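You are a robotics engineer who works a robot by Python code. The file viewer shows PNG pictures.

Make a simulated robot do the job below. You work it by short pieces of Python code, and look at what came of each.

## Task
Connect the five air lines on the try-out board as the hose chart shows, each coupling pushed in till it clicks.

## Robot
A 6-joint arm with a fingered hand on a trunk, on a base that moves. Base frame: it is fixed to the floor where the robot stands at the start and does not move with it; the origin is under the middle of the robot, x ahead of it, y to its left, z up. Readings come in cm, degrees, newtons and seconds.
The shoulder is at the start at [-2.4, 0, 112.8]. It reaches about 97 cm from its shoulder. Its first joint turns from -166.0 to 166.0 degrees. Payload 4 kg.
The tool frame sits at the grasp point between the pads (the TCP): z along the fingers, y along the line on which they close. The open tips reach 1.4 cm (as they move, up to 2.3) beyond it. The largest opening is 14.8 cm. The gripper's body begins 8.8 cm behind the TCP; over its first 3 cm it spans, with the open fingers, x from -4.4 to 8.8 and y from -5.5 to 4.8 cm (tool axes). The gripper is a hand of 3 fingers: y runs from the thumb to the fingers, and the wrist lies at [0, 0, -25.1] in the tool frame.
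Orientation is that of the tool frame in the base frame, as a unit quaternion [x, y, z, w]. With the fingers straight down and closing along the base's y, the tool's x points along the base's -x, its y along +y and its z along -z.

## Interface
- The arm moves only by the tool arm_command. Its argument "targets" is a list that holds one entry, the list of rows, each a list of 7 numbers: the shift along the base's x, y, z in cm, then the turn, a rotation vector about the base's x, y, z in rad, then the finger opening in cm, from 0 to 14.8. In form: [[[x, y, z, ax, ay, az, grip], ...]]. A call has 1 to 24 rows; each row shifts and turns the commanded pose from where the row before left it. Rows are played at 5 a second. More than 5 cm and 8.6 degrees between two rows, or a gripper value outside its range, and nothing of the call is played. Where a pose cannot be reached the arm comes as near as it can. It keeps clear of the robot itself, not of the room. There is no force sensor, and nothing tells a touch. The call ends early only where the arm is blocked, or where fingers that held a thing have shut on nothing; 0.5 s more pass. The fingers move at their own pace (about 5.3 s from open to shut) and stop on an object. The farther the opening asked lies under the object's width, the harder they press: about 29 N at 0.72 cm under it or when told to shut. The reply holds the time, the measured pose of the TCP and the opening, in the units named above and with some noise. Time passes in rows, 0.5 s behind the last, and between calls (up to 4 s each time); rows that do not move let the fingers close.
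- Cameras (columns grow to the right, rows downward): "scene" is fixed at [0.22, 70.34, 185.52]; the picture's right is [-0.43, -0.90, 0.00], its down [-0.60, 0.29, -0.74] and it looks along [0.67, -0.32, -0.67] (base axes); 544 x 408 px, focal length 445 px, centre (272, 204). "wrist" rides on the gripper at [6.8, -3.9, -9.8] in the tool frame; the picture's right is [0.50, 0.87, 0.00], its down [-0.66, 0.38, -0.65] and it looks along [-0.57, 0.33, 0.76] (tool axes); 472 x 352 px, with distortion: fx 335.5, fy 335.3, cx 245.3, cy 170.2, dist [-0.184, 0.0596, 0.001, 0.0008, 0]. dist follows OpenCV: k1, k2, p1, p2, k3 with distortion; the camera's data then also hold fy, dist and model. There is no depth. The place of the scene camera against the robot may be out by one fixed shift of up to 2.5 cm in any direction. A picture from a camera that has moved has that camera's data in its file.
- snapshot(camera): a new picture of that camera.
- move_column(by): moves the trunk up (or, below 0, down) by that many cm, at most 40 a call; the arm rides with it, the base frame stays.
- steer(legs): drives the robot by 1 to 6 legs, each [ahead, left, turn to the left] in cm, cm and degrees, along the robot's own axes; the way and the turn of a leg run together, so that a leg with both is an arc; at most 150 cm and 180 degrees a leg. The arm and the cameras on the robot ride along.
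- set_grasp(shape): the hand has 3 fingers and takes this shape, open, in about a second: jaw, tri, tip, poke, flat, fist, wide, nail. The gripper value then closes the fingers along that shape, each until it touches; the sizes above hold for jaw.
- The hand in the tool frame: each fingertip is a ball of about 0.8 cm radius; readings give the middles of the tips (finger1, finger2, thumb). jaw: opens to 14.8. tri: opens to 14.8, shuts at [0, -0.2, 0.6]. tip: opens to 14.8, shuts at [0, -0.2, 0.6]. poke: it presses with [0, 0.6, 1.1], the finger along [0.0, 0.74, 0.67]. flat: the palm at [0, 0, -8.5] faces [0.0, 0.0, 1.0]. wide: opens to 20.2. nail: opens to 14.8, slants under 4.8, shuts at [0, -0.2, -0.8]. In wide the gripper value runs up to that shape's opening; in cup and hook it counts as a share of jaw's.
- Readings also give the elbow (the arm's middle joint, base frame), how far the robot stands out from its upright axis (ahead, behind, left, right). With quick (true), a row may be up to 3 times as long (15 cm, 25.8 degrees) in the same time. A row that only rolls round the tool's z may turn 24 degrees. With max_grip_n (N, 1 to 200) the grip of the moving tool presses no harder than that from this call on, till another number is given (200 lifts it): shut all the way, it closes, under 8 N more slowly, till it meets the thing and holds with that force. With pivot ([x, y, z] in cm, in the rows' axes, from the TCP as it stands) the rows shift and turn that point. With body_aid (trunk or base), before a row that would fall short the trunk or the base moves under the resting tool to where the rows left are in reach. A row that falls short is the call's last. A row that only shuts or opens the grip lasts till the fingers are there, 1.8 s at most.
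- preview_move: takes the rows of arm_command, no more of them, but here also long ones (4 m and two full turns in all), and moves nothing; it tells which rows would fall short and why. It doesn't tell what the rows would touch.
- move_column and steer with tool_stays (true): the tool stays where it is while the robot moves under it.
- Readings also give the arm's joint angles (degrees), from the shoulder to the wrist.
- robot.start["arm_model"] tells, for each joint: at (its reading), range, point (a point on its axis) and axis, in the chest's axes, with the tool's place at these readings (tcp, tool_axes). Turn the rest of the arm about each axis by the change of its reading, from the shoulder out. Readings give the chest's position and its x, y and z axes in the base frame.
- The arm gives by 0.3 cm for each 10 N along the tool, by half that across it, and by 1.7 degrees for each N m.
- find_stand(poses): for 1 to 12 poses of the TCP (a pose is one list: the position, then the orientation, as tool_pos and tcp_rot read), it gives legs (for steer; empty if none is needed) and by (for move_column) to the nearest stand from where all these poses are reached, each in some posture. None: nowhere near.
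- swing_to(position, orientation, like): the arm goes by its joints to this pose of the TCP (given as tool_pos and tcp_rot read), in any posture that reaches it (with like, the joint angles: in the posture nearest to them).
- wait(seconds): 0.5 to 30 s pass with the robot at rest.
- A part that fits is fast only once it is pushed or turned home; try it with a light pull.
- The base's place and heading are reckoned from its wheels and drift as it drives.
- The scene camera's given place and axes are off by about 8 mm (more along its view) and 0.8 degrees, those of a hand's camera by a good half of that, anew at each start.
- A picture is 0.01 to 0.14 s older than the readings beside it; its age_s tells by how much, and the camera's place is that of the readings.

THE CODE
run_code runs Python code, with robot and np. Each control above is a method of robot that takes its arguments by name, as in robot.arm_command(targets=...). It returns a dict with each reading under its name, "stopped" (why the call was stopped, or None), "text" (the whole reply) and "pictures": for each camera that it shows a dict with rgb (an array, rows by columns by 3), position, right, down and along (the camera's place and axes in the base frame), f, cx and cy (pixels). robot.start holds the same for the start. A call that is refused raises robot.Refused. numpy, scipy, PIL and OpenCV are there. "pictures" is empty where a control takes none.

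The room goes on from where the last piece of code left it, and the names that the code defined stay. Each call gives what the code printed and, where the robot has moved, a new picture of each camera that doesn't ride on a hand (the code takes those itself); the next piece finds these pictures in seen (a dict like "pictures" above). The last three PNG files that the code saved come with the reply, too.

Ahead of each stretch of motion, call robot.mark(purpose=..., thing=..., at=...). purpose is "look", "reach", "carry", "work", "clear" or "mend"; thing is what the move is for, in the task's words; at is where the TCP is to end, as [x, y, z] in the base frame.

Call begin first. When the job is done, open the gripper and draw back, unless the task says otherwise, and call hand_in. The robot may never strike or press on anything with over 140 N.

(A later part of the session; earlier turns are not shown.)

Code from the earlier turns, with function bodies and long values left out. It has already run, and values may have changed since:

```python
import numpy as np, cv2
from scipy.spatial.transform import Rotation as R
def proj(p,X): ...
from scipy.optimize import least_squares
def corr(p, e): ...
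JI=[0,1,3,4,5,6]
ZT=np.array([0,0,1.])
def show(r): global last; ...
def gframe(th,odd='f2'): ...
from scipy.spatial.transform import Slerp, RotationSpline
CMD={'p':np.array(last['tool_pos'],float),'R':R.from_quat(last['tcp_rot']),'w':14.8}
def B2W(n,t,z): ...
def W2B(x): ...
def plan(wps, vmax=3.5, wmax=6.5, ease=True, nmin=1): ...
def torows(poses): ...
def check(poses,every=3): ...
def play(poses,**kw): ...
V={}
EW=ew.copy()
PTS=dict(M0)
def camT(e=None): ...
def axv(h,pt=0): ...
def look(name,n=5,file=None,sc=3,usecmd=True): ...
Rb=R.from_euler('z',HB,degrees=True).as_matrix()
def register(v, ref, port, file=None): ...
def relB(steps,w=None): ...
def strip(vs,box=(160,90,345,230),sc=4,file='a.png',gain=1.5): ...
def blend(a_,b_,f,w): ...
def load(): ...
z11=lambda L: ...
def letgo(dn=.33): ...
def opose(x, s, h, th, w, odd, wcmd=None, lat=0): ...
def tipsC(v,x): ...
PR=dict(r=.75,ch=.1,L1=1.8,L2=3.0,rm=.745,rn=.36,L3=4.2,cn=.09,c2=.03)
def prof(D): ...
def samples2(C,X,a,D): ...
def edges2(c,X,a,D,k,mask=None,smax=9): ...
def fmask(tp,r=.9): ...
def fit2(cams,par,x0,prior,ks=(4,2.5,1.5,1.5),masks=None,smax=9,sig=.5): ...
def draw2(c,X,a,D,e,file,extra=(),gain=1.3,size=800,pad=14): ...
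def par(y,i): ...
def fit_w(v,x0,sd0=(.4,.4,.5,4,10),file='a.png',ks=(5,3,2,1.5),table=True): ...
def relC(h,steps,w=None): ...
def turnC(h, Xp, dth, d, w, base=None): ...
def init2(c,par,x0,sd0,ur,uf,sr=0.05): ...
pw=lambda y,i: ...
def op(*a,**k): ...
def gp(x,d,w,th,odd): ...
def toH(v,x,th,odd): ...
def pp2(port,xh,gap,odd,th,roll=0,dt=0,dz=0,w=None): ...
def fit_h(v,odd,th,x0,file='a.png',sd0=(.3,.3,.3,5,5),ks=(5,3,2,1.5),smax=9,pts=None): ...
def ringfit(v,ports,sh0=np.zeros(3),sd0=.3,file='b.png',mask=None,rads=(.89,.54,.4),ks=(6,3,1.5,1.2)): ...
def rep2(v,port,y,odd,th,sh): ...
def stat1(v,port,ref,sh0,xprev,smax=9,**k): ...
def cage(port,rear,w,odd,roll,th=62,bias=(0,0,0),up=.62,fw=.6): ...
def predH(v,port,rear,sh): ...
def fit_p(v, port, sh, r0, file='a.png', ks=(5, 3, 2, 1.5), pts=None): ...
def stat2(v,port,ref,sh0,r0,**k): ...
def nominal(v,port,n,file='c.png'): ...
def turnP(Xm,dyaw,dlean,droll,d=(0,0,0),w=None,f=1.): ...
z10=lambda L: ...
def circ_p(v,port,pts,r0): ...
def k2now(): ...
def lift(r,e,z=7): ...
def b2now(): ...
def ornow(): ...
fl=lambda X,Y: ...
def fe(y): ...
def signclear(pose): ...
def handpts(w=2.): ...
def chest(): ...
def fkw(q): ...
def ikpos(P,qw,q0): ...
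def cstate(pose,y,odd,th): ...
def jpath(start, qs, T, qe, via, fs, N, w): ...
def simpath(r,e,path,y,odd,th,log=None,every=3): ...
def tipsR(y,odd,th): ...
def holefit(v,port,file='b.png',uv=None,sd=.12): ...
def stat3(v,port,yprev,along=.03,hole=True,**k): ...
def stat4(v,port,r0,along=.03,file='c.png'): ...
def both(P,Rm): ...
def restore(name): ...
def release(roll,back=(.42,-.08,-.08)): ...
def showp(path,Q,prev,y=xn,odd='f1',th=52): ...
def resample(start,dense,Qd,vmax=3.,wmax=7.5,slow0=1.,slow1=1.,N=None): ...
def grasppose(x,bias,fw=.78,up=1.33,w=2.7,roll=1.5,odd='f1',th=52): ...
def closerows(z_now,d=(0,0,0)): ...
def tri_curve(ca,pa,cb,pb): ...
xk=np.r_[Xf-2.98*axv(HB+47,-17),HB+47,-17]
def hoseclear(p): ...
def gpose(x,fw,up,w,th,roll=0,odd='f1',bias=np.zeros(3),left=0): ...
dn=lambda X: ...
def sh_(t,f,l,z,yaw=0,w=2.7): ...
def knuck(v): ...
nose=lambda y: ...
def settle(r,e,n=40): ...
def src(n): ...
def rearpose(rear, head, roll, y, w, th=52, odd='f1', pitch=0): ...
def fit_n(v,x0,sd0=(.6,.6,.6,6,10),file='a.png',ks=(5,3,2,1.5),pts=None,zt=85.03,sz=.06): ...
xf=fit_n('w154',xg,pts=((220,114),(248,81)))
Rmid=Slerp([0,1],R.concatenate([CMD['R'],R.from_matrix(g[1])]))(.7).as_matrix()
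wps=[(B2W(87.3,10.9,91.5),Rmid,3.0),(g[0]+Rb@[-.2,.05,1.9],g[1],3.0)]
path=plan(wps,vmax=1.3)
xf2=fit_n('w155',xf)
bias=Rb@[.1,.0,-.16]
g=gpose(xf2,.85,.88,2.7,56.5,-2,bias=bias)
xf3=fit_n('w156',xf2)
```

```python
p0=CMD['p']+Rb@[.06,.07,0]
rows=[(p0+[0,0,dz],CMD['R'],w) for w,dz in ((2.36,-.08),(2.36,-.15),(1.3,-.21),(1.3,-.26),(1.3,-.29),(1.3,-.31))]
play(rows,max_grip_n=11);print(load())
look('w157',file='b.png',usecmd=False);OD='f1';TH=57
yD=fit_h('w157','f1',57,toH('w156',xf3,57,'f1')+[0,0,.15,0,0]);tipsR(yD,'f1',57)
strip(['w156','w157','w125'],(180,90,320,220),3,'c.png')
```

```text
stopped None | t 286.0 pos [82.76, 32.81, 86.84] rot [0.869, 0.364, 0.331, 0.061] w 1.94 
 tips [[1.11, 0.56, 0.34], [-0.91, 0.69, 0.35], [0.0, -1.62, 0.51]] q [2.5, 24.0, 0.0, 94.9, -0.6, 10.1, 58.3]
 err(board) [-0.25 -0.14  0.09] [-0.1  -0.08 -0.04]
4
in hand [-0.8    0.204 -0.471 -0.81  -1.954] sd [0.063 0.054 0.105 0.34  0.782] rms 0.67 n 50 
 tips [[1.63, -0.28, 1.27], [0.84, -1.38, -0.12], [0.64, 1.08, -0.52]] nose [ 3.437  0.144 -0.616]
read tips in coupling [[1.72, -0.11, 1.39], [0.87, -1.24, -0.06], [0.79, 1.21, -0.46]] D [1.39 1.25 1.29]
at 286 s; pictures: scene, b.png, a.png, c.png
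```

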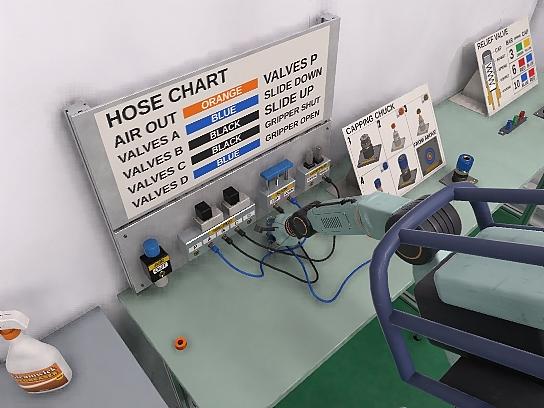

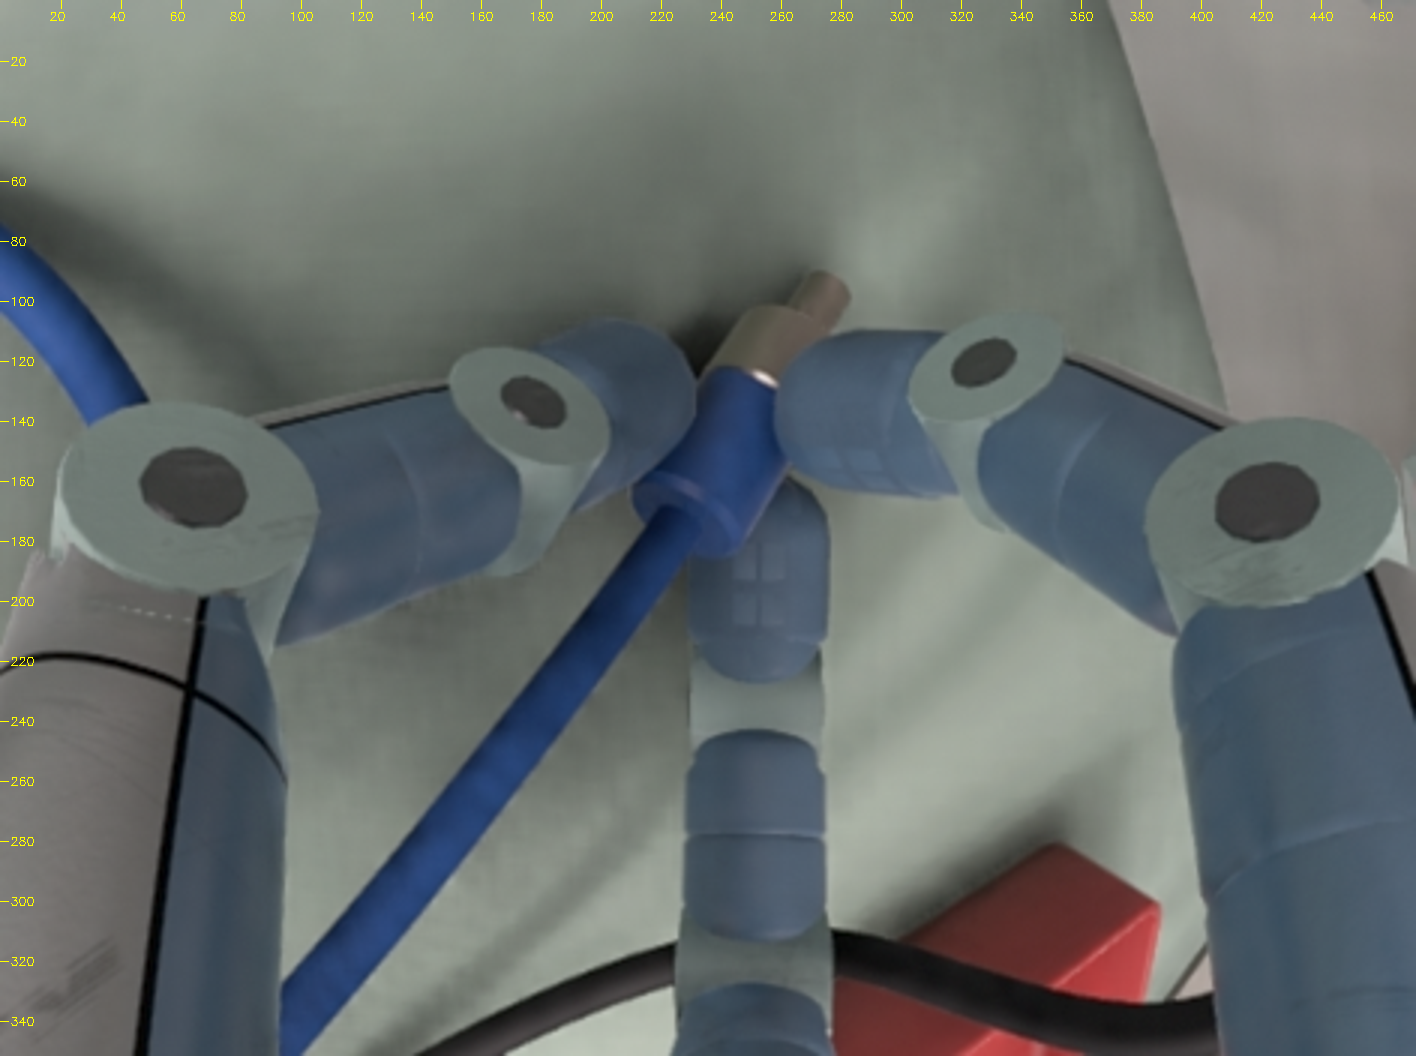

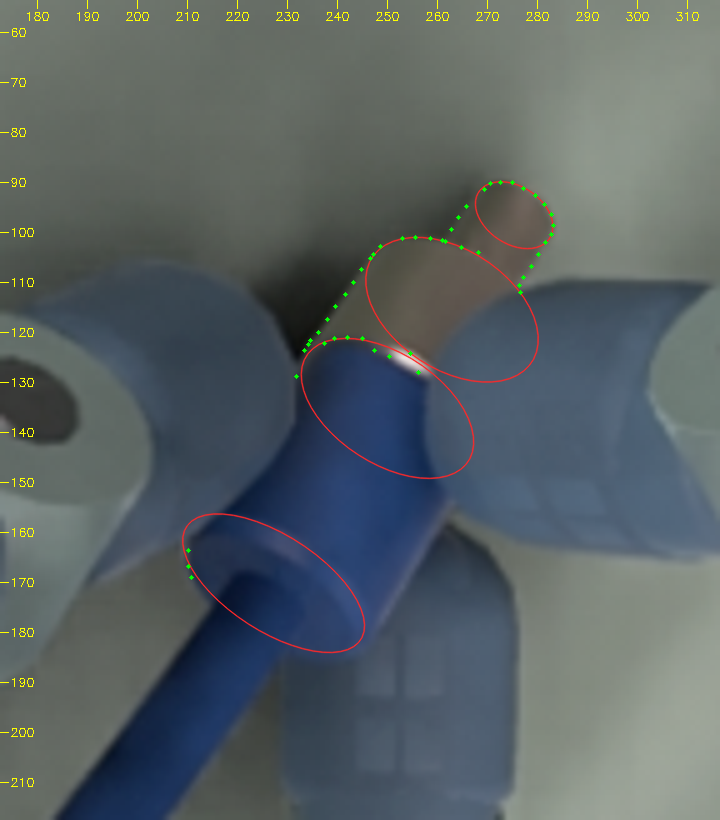

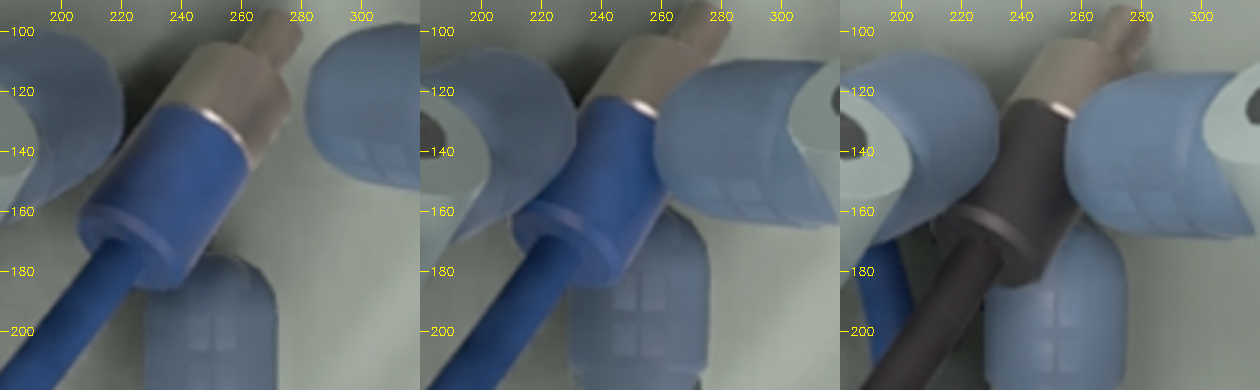

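```python
yD=np.array([-.85,.1,-.62,-.8,-1.])
t_=pp2('D',yD,1.3,'f1',57,27);T=(t_[0],R.from_matrix(t_[1]),1.3)
cpos,cax=chest();qs=np.array(last['joint angles'])[JI];qe=both(T[0],t_[1])[0];print(W2B(T[0]),qs,qe)
first=relB([(-.1,0,.35),(-.15,.1,.6)]);cur=first[-1]
dense,Qd=jpath(cur,qs,T,qe,[(87.8,10.6,90.8),(87.2,11.8,94.0),(87.1,13.8,95.1)],[(.25,.12),(.55,.5),(.8,.85)],80,1.3)
path,Q=resample(cur,dense,Qd,2.,6.5,.8,.6)
showp(path,Q,cur,yD,'f1',57);path=first+path
print(robot.preview_move(targets=[torows(path)])['text'][:100])
```

```text
[87.483 14.961 94.73 ] [ 2.5 24.  94.9 -0.6 10.1 58.3] [  5.  16. 109. 131.  26. -52.]
[87.3 10.  88.2] [ -2. -18.  -2.] [ 2. 22. 96.  2. 10. 57.] sign 23.5 zmin 86.9 step 0.9 1.0
[87.  10.4 89.5] [ -1. -17.  -0.] [ 2. 20. 96.  8. 11. 51.] sign 23.7 zmin 88.3 step 1.4 1.6
[86.7 11.  91.2] [ -0. -17.   4.] [ 3. 19. 97. 23. 13. 39.] sign 23.9 zmin 89.9 step 1.8 3.7
[86.4 11.5 92.7] [  1. -16.  10.] [ 5. 17. 98. 44. 15. 21.] sign 23.7 zmin 91.2 step 1.6 5.9
[86.2 12.  93.6] [  3. -13.  15.] [ 7. 16. 99. 64. 18.  4.] sign 23.4 zmin 92.1 step 1.1 6.0
[86.2 12.8 94.2] [  3. -10.  20.] [  7.  16. 102.  84.  20. -13.] sign 23.3 zmin 92.6 step 1.0 6.0
[86.2 13.7 94.6] [ 3. -5. 24.] [  7.  15. 105. 104.  23. -30.] sign 23.8 zmin 92.9 step 1.0 6.0
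[86.4 14.8 94.5] [ 1. -2. 27.] [  6.  15. 108. 123.  25. -45.] sign 24.7 zmin 92.5 step 1.0 5.0
[86.6 15.3 94.2] [-0. -0. 27.] [  5.  16. 109. 131.  26. -52.] sign 25.2 zmin 92.0 step 0.7 1.8
every row is in reach
fingertips at the last pose, as now bent (base frame): [[81.2, 37.7, 95.5], [8
at 286 s; pictures: scene
```

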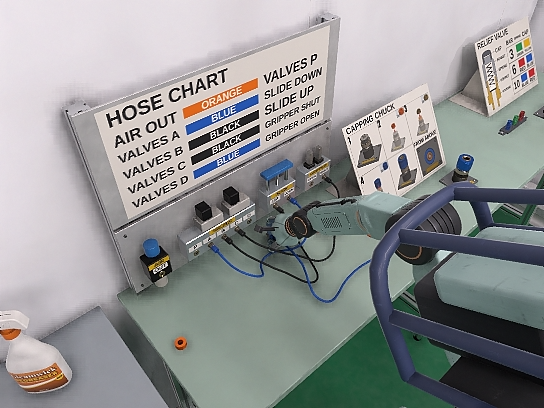

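```python
robot.mark(purpose='carry',thing='second blue air line coupling to VALVES D',at=path[-1][0].round(1).tolist())
play(path);print(load())
look('w158',file='c.png',usecmd=False);yD=fit_h('w158','f1',57,yD);tipsR(yD,'f1',57)
sh,ry=holefit('w158','D');sh=sh+.03*ry;V['w158']['sh']=sh;rep2('w158','D',yD,'f1',57,sh)
print([ (k,V[k].get('sh')) for k in ('w148','w149','w150')])
```

```text
stopped None | t 288.6 pos [80.13, 37.7, 94.62] rot [0.826, 0.231, 0.493, -0.145] w 1.9 
 tips [[0.99, 0.49, 0.33], [-0.91, 0.69, 0.35], [0.0, -1.62, 0.51]] q [5.2, 16.0, 0.0, 109.3, 130.1, 26.0, -52.0]
 err(board) [-0.18 -0.12 -0.11] [-0.18  0.28  0.02]
-2
in hand [-0.661  0.167 -0.626 -1.718 -4.461] sd [0.06  0.052 0.097 0.36  0.735] rms 0.85 n 45 
 tips [[1.22, -0.1, 1.56], [0.68, -1.33, 0.12], [0.48, 1.11, -0.24]] nose [ 3.565  0.04  -0.955]
read tips in coupling [[1.43, -0.05, 1.49], [0.74, -1.2, 0.12], [0.63, 1.26, -0.28]] D [1.49 1.2  1.29]
hole px [288.2  78.4] shift [-0.116 -0.03  -0.113] ray [ 0.716 -0.116 -0.689]
nose [-1.157  0.104 -0.247] rear [-5.388  0.046  0.032] yaw,pitch [ 0.8 -3.8]
[('w148', array([-0.051, -0.077, -0.073])), ('w149', array([-0.067, -0.062, -0.085])), ('w150', array([-0.123, -0.091, -0.122]))]
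at 289 s; pictures: scene, c.png, a.png, b.png
```

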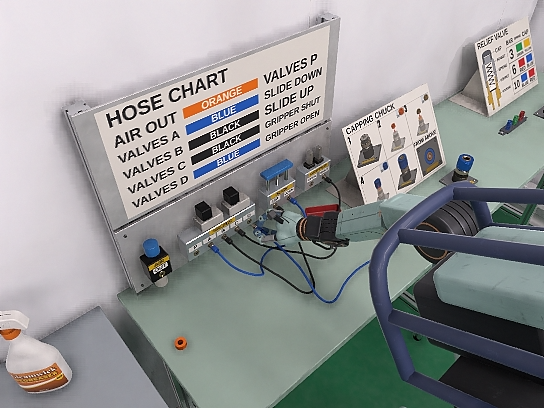

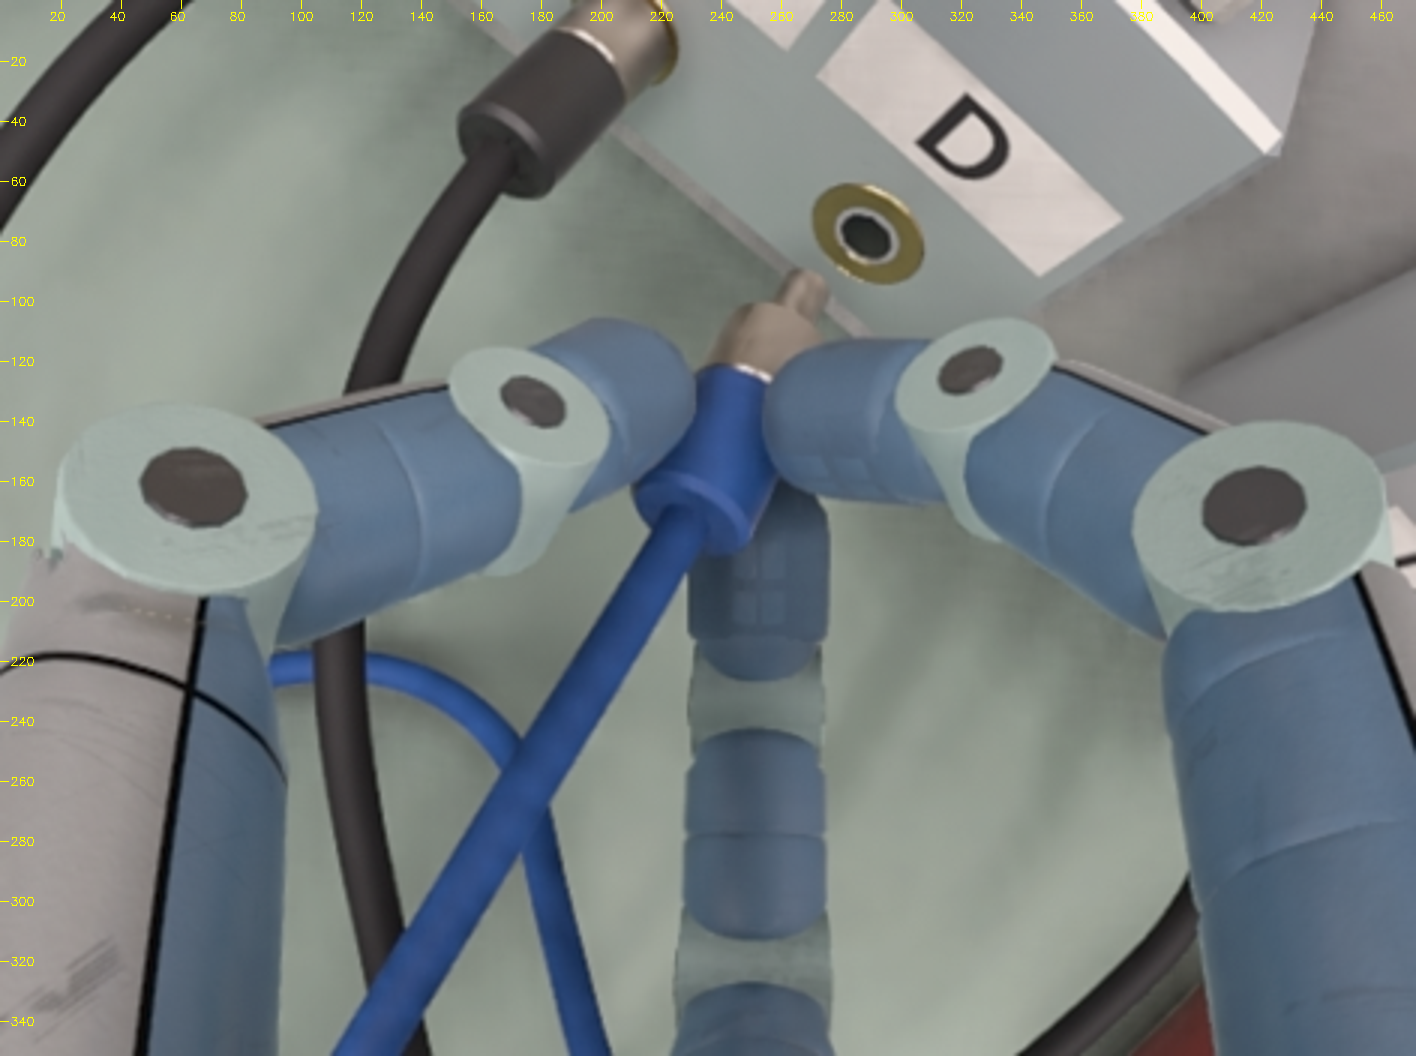

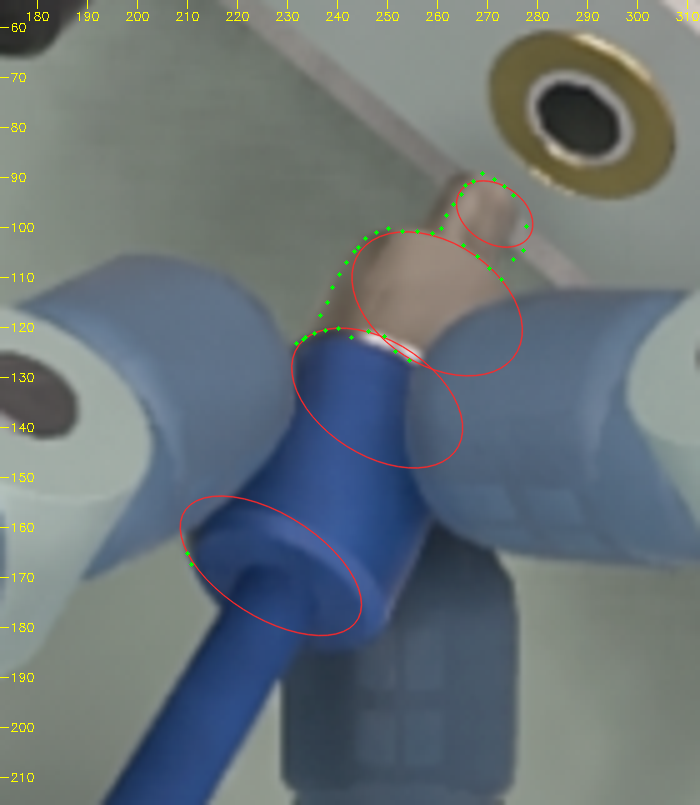

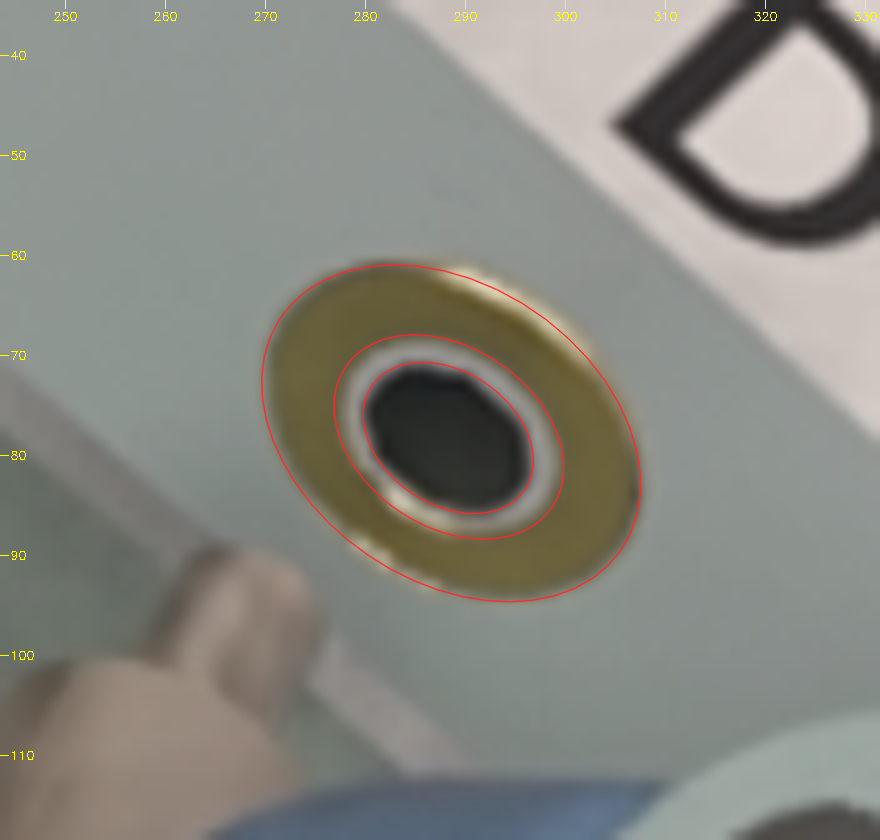

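```python
def fit_m(v,x0,sil_body,sil_nose,face=(),band=(),file='a.png',sd0=(.3,.3,.3,6,6),useD=True):
    c=camT();c['rgb']=V[v]['rgb'];F=gframe(TH,OD);an=np.linspace(0,2*np.pi,90,endpoint=False)
    def circ(y,s,r_):
        a=F@axv(y[3],y[4]);e1=np.cross(a,ZT);e1/=np.linalg.norm(e1);return proj(c,F@y[:3]+s*a+r_*(np.outer(np.cos(an),e1)+np.outer(np.sin(an),np.cross(a,e1))))
    from scipy.spatial import ConvexHull
    def sd(P,pts):
        if len(pts)==0: return np.zeros(0)
        E=ConvexHull(P).equations;return (np.array(pts,float)@E[:,:2].T+E[:,2]).max(1)
    def f(y):
        body=np.vstack([circ(y,0,.615),circ(y,.1,.715),circ(y,2.95,.74)]);ns=np.vstack([circ(y,2.5,.345),circ(y,4.15,.345),circ(y,4.24,.255)])
        return np.r_[sd(body,sil_body)/.4,sd(ns,sil_nose)/.4,sd(circ(y,0,.615),face)/.6,sd(circ(y,1.84,.715),band)/.5,(y-x0)/sd0]
    o=least_squares(f,x0,x_scale=[.1,.1,.1,2,2]);y=o.x;print('in hand',y,'sd',np.sqrt(np.diag(np.linalg.inv(o.jac.T@o.jac))),'res',o.fun.round(1),'nose',y[:3]+4.24*axv(y[3],y[4]))
    draw2(c,F@y[:3],F@axv(y[3],y[4]),PR,None,file,pad=25,size=900);return y
ym=fit_m('w158',yD,[(210,165),(211,168),(235,185),(241,185),(246,182.5),(249.5,177),(255,167),(259,159),(237,117.5),(240,110),(243.5,104.5),(248,101),(253,100.6),(258,101.2)],[(258,99),(260.5,93),(264,89),(268,89.3),(272,91.5),(275,95.5),(276,99),(274.5,104)],[(213,163),(221,158.5),(230,160.5),(240,168),(245,178)],[(232,123.3),(236,121),(240,120.3),(249,123.5),(254,126.5)],file='b.png')
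tipsR(ym,'f1',57);rep2('w158','D',ym,'f1',57,sh)
y_=fit_h('w158','f1',57,ym,ks=(2,1.5,1.2));rep2('w158','D',y_,'f1',57,sh);
```

```text
in hand [-0.864  0.277 -0.233 -0.357 -8.505] sd [0.023 0.029 0.036 0.271 0.273] res [ 0.6  0.5  0.9  1.9 -0.2 -0.8  0.6  0.9 -3.7 -1.  -1.   0.8 -0.  -0.1 -1.2  0.7  3.1  1.9  0.2 -1.5 -1.   0.7 -0.   3.4  3.3  1.2 -0.3  1.4  1.1
  0.9 -3.1 -4.5 -0.7  0.4  1.3  0.2 -0.7] nose [ 3.33   0.251 -0.86 ]
read tips in coupling [[1.58, -0.2, 1.22], [0.96, -1.32, -0.19], [0.94, 1.13, -0.59]] D [1.24 1.34 1.28]
nose [-1.396  0.248 -0.07 ] rear [-5.597 -0.034  0.428] yaw,pitch [ 3.8 -6.8]
in hand [-0.798  0.233 -0.341  0.012 -7.653] sd [0.054 0.048 0.089 0.346 0.611] rms 0.58 n 43 
 tips [[1.3, -0.21, 1.36], [0.81, -1.41, -0.11], [0.7, 1.03, -0.47]] nose [ 3.404  0.234 -0.906]
nose [-1.321  0.254 -0.118] rear [-5.53  -0.024  0.313] yaw,pitch [ 3.8 -5.8]
at 289 s; pictures: scene, b.png, a.png
```

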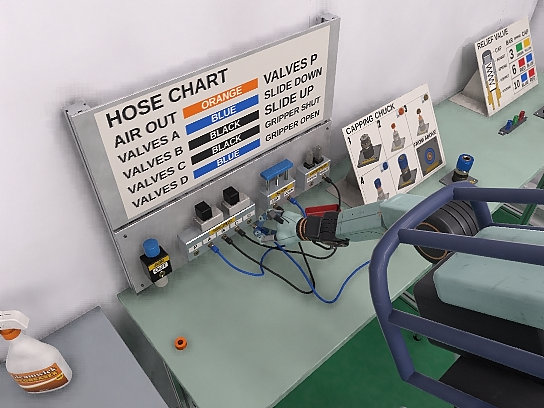

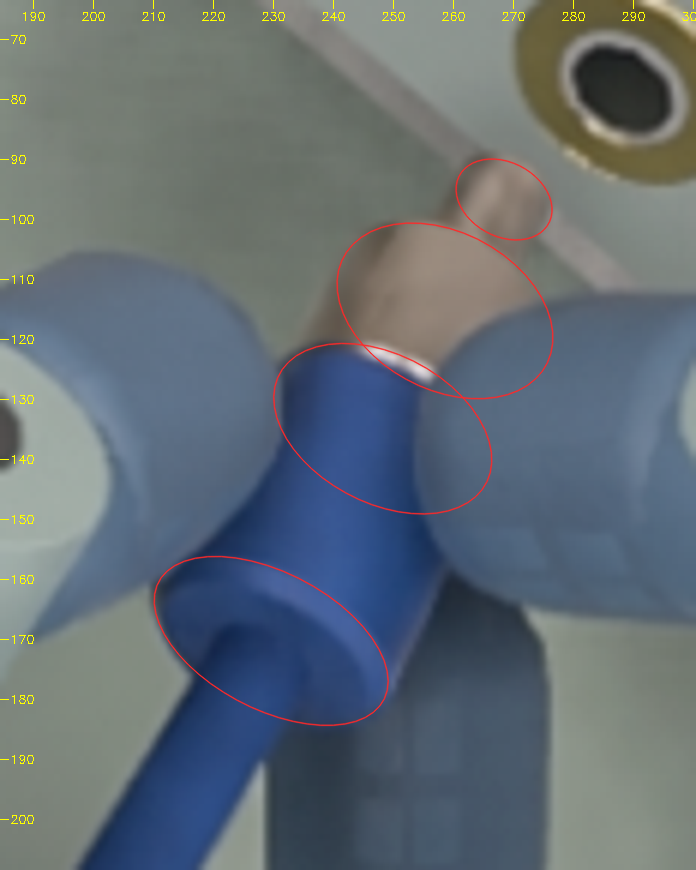

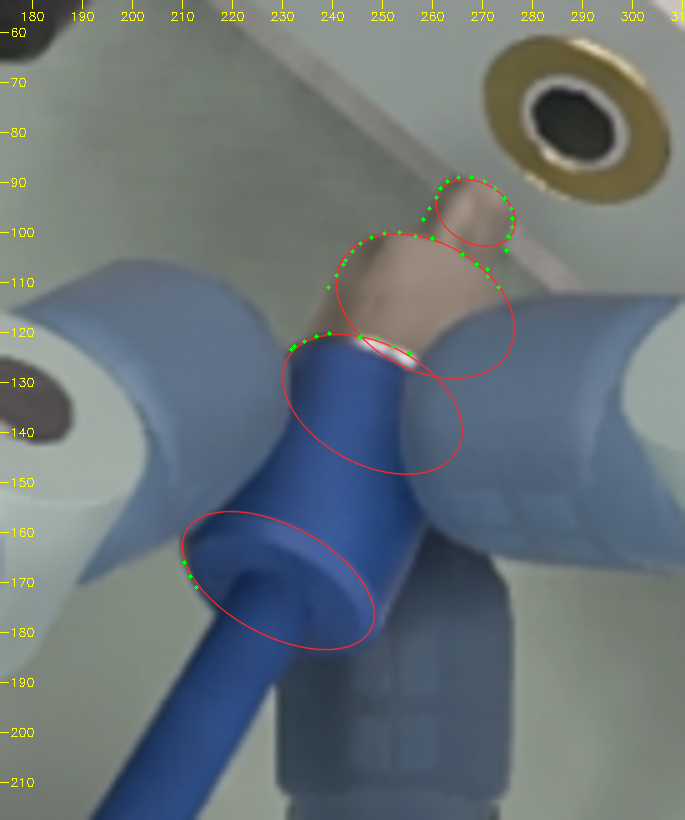

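```python
yD=np.array([-.81,.23,-.33,0,-7.3])
t_=pp2('D',yD,.42,'f1',57,27);t_=(t_[0]+Rb@(sh+[.14,.08,.06]),t_[1],1.3)
print(both(t_[0],t_[1])[0])
path=plan([t_],vmax=.5,wmax=2.5);check(path,1)
robot.mark(purpose='carry',thing='second blue air line coupling to VALVES D',at=path[-1][0].round(1).tolist())
play(path);SH0=sh;REF='w158';SHR=sh
yD,e=stat3('w159','D',yD);tipsR(yD,'f1',57);print(register('w159',REF,'D')+SHR)
```

```text
[  3.  18. 111. 150.  31. -70.]
0 tcp [87.6 15.  94.7] cam [ 81.2  17.1 105.2] wr [ 66.1   8.9 106.1] q [  5.  16. 110. 135.  27. -56.] e 0.0 dq 4
1 tcp [87.9 15.  94.6] cam [ 81.2  17.3 104.9] wr [ 65.9   9.3 105.3] q [  4.  17. 110. 141.  28. -62.] e 0.0 dq 7
2 tcp [88.2 15.  94.5] cam [ 81.2  17.4 104.6] wr [ 65.8   9.8 104.5] q [  4.  17. 111. 148.  30. -68.] e 0.0 dq 6
3 tcp [88.3 15.  94.4] cam [ 81.2  17.5 104.4] wr [ 65.7  10.  104.1] q [  3.  18. 111. 150.  31. -70.] e 0.0 dq 3
stopped None | t 289.6 pos [80.99, 38.0, 94.36] rot [0.808, 0.204, 0.537, -0.129] w 1.9 
 tips [[0.99, 0.49, 0.33], [-0.91, 0.69, 0.35], [0.0, -1.62, 0.51]] q [3.4, 17.8, 0.0, 111.3, 150.4, 30.7, -70.1]
 err(board) [-0.12 -0.08 -0.05] [-0.18  0.17 -0.14]
in hand [-0.682  0.126 -0.584 -0.052 -5.119] sd [0.054 0.047 0.09  0.436 0.678] rms 0.71 n 42 
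 tips [[1.3, -0.11, 1.5], [0.63, -1.24, 0.08], [0.53, 1.18, -0.25]] nose [ 3.541  0.122 -0.962]
ring shift [-0.021 -0.108 -0.097] sd [0.039 0.01  0.036] n 39
sh [-0.046 -0.103 -0.074]
nose [-0.257  0.001 -0.21 ] rear [-4.494  0.083 -0.34 ] yaw,pitch [-1.1  1.8]
tcp-port [-3.891 -0.331  0.195] actual-cmd [-0.038  0.023 -0.01 ] load -1
read tips in coupling [[1.43, -0.05, 1.46], [0.73, -1.18, 0.09], [0.7, 1.28, -0.31]] D [1.46 1.18 1.31]
face shift [ 0.061 -0.067  0.067] corr 0.97 n 13628
[-0.033 -0.1   -0.066]
at 290 s; pictures: scene, a.png, b.png
```

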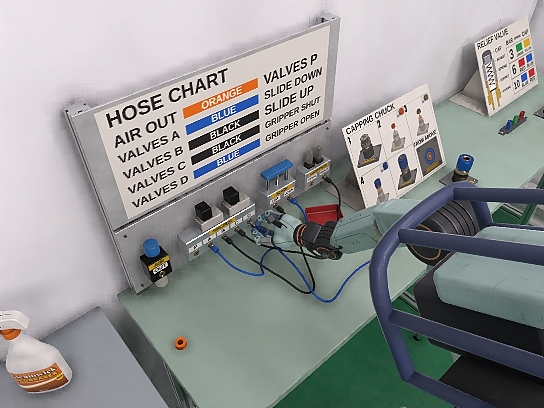

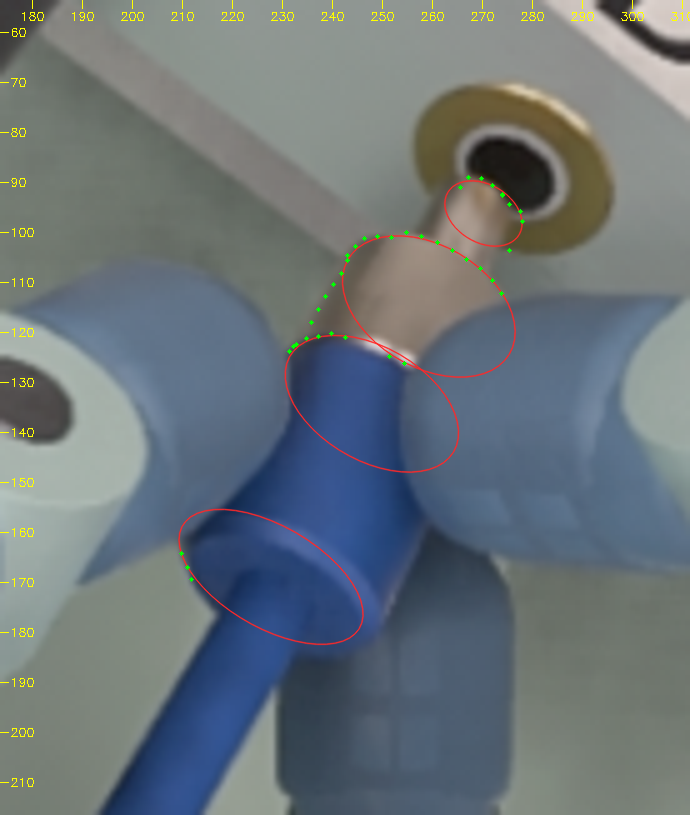

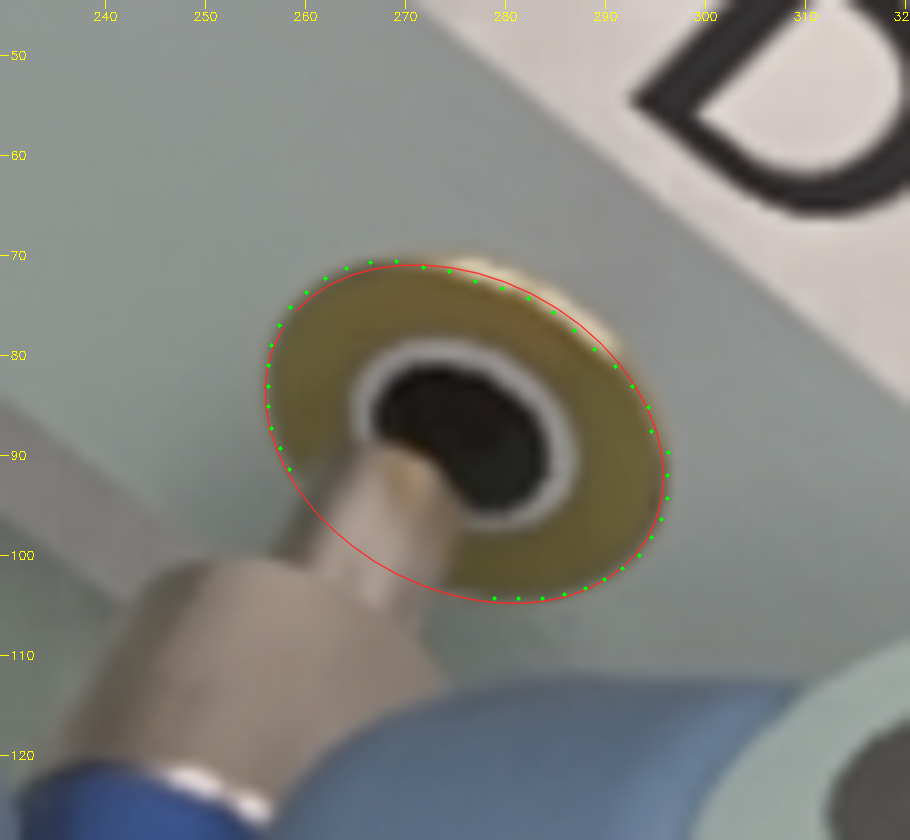

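```python
strip(['w158','w159','w127'],(200,75,300,195),5,'c.png')
y_=fit_h('w159','f1',57,ym,ks=(2,1.5,1.2));rep2('w159','D',y_,'f1',57,V['w159']['sh']);tipsR(y_,'f1',57)
rep2('w159','D',np.array([-.81,.23,-.35,0,-7.4]),'f1',57,V['w159']['sh'])
yc=fit_h('w127','f1',57,np.array([-.85,.1,-.4,0,-3]),ks=(3,2,1.5,1.2),file='b.png');rep2('w127','C',yc,'f1',57,V['w127']['sh']);print(V['w127']['sh'],W2B(V['w128']['cmd']['p']-V['w127']['cmd']['p']),W2B(V['w129']['cmd']['p']-V['w128']['cmd']['p']),W2B(V['w130']['cmd']['p']-V['w129']['cmd']['p']),W2B(V['w131']['cmd']['p']-V['w130']['cmd']['p']))
print([np.degrees(W2B((V[b]['cmd']['R']*V[a]['cmd']['R'].inv()).as_rotvec())).round(1) for a,b in (('w127','w128'),('w128','w129'),('w129','w130'),('w130','w131'))])
```

```text
in hand [-0.8    0.223 -0.347  0.491 -7.551] sd [0.055 0.05  0.092 0.4   0.644] rms 0.61 n 39 
 tips [[1.38, -0.22, 1.33], [0.76, -1.34, -0.12], [0.7, 1.07, -0.45]] nose [ 3.403  0.259 -0.904]
nose [-0.401  0.105 -0.112] rear [-4.641  0.07  -0.1  ] yaw,pitch [ 0.5 -0.2]
read tips in coupling [[1.52, -0.17, 1.3], [0.86, -1.28, -0.1], [0.87, 1.17, -0.5]] D [1.31 1.29 1.28]
nose [-0.41   0.076 -0.119] rear [-4.65   0.079 -0.1  ] yaw,pitch [-0.  -0.2]
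in hand [-0.673 -0.044 -0.61   2.122 -1.998] sd [0.051 0.048 0.083 0.381 0.632] rms 0.69 n 30 
 tips [[1.4, -0.02, 1.36], [0.58, -1.3, 0.04], [0.67, 1.35, -0.23]] nose [ 3.562  0.113 -0.758]
nose [-0.416 -0.307  0.092] rear [-4.643 -0.081 -0.159] yaw,pitch [-3.1  3.4]
[-0.112 -0.048 -0.148] [0.629 0.085 0.051] [ 1.15  0.   -0.25] [ 0.75  0.   -0.13] [-1.28  0.05  0.4 ]
[array([-0. , -0.3,  1.5]), array([0., 0., 0.]), array([0., 0., 0.]), array([0., 0., 0.])]
at 290 s; pictures: scene, c.png, a.png, b.png
```

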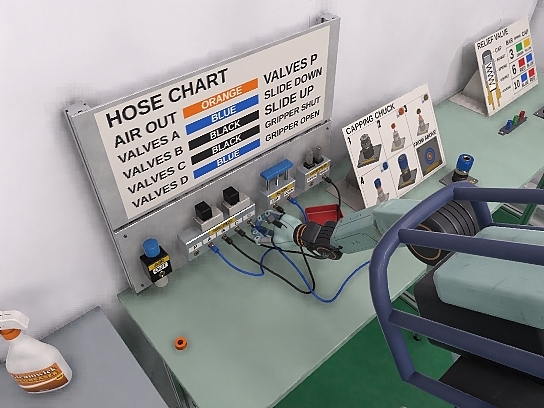

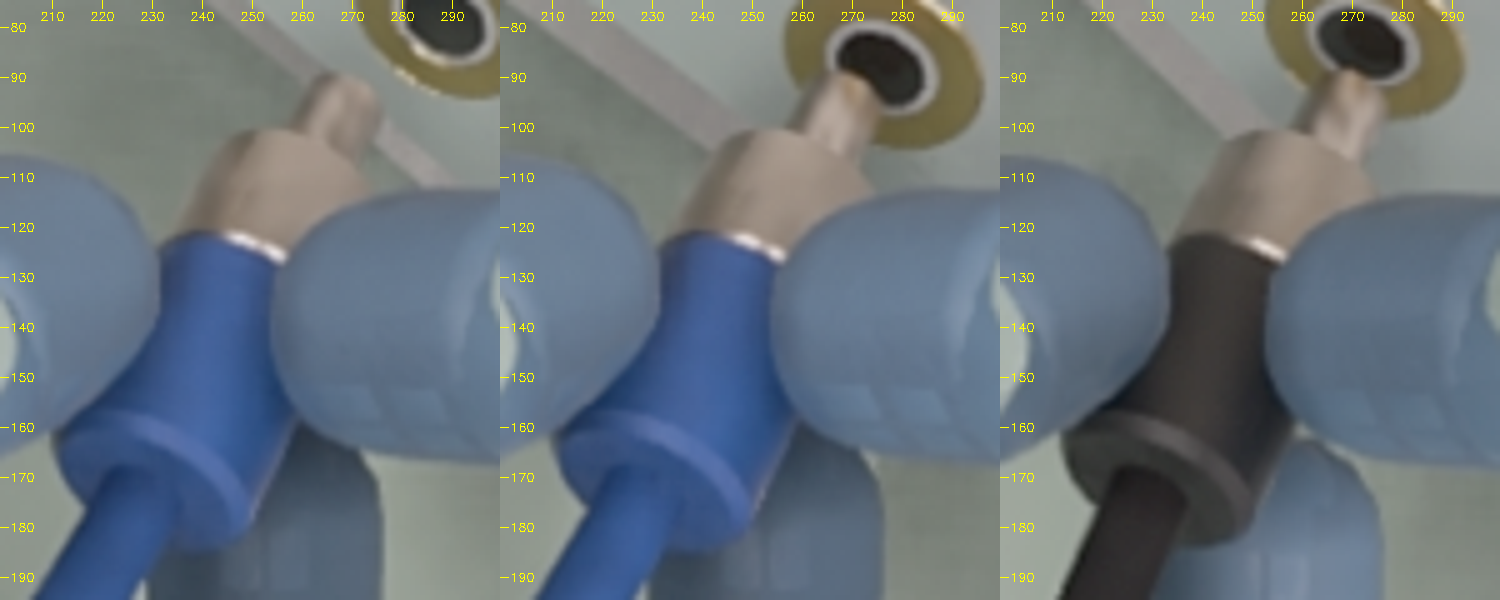

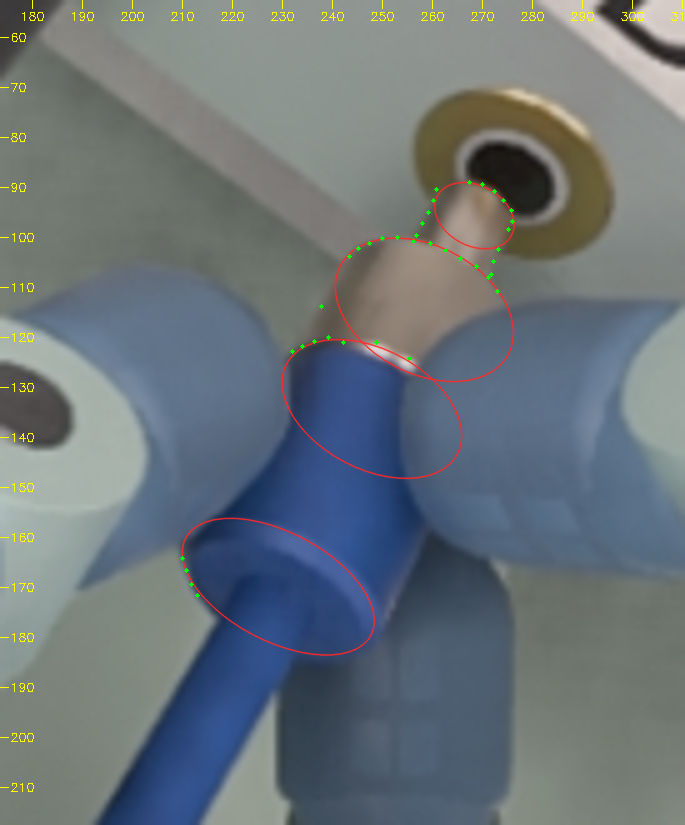

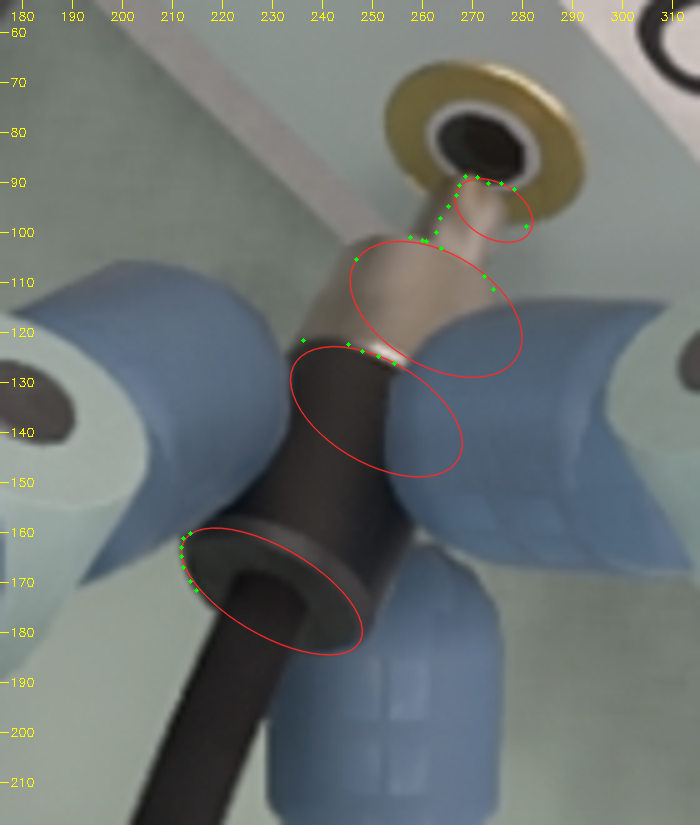

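```python
yD=y_
path=relB([(.1,-.08,.11),(.18,-.01,0),(.18,0,0),(.18,0,0)])
robot.mark(purpose='work',thing='second blue air line coupling into VALVES D',at=(path[-1][0]+Rb@[1.2,0,0]).round(1).tolist())
play(path);SH0=V['w159']['sh']
def stat5(v,port,yprev,ks=(2,1.5,1.2),along=.03,**k):
    look(v,usecmd=False);y=fit_h(v,OD,TH,yprev,ks=ks,**k);c=corr(V[v],EW);ry=W2B(PTS[port]-c['position']);ry/=np.linalg.norm(ry)
    s_=register(v,REF,port)+SHR;s_=s_-(s_@ry-along)*ry;V[v]['sh']=s_;print('sh',s_)
    e=rep2(v,port,y,OD,TH,s_);print('tcp-port',W2B(V[v]['P']-PTS[port])-s_,'actual-cmd',W2B(V[v]['P']-CMD['p'])-s_,'load',load());tipsR(y,OD,TH);return y,e
y1,e=stat5('w160','D',yD,smax=3.9)
```

```text
stopped None | t 290.6 pos [81.53, 38.1, 94.46] rot [0.808, 0.204, 0.538, -0.129] w 1.9 
 tips [[0.99, 0.49, 0.33], [-0.91, 0.69, 0.35], [0.0, -1.62, 0.51]] q [3.4, 18.3, 0.0, 110.0, 149.7, 30.1, -69.4]
 err(board) [-0.21 -0.04 -0.06] [-0.18  0.07 -0.15]
in hand [-0.847  0.265 -0.289 -0.306 -7.794] sd [0.063 0.061 0.112 0.607 1.085] rms 0.51 n 32 
 tips [[1.39, -0.23, 1.27], [0.89, -1.38, -0.17], [0.8, 1.04, -0.51]] nose [ 3.354  0.242 -0.864]
face shift [-0.028 -0.032  0.117] corr 0.97 n 12912
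sh [-0.054 -0.08  -0.082]
nose [ 0.079 -0.007  0.139] rear [-4.16   0.004  0.189] yaw,pitch [-0.1 -0.7]
tcp-port [-3.357 -0.411  0.42 ] actual-cmd [-0.145  0.033  0.104] load 1
read tips in coupling [[1.57, -0.18, 1.26], [0.93, -1.31, -0.15], [0.91, 1.14, -0.55]] D [1.27 1.32 1.27]
at 291 s; pictures: scene, a.png
```

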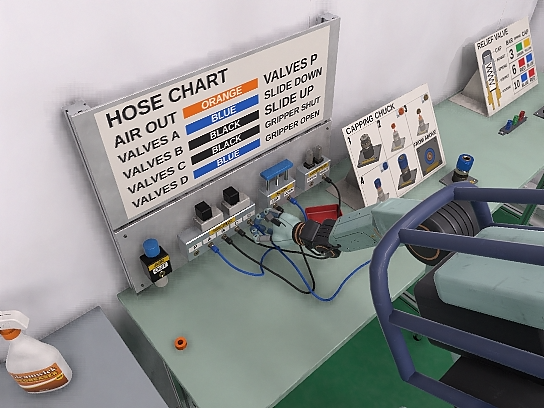

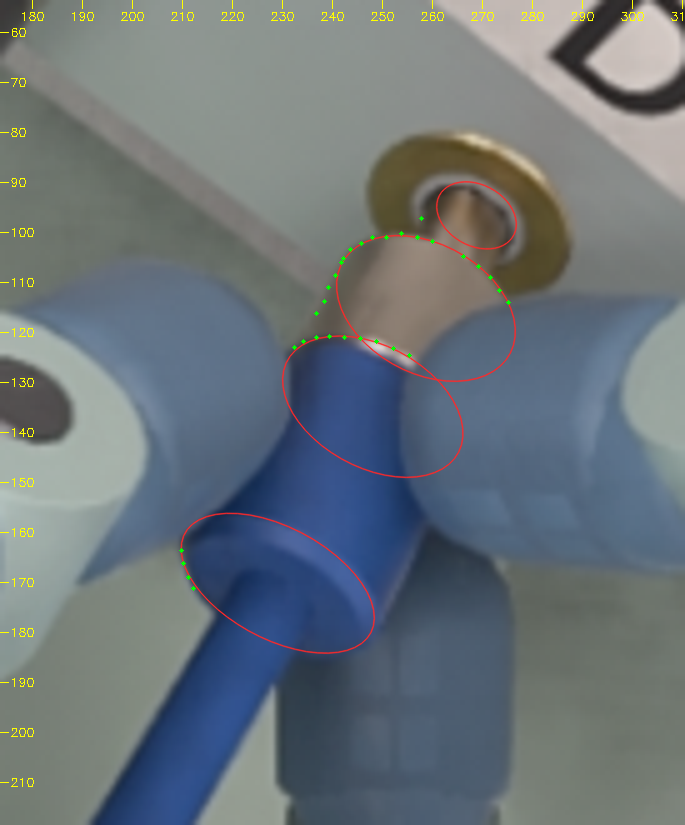

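```python
path=relB([(.2,0,-.06),(.2,0,-.04),(.2,0,-.04),(.2,0,-.05),(.2,0,-.05),(.2,0,-.05)])
play(path,max_grip_n=17)
y1,e=stat5('w161','D',yD,smax=3.1,ks=(3,2,1.5));nominal('w161','D',-3.3,'b.png');strip(['w160','w161','w129','w130'],(200,75,300,195),4,'c.png')
```

```text
stopped None | t 292.1 pos [82.22, 38.01, 94.59] rot [0.806, 0.205, 0.539, -0.13] w 1.87 
 tips [[1.06, 0.42, 0.28], [-0.91, 0.69, 0.35], [0.0, -1.62, 0.51]] q [3.5, 19.4, 0.0, 108.3, 149.3, 29.9, -69.0]
 err(board) [-0.77 -0.31  0.36] [-0.15 -0.15  0.03]
in hand [-0.924  0.253 -0.28   0.114 -8.389] sd [0.069 0.065 0.123 0.728 1.161] rms 0.68 n 30 
 tips [[1.43, -0.15, 1.23], [0.9, -1.39, -0.17], [0.83, 1.03, -0.5]] nose [ 3.271  0.261 -0.899]
face shift [-0.095 -0.046  0.102] corr 0.97 n 11222
sh [-0.101 -0.098 -0.122]
nose [ 0.697 -0.039  0.16 ] rear [-3.542 -0.085  0.215] yaw,pitch [ 0.6 -0.7]
tcp-port [-2.662 -0.489  0.456] actual-cmd [-0.649 -0.045  0.431] load 16
read tips in coupling [[1.6, -0.09, 1.32], [1.0, -1.31, -0.14], [1.0, 1.15, -0.54]] D [1.32 1.31 1.27]
at 292 s; pictures: scene, a.png, b.png, c.png
```

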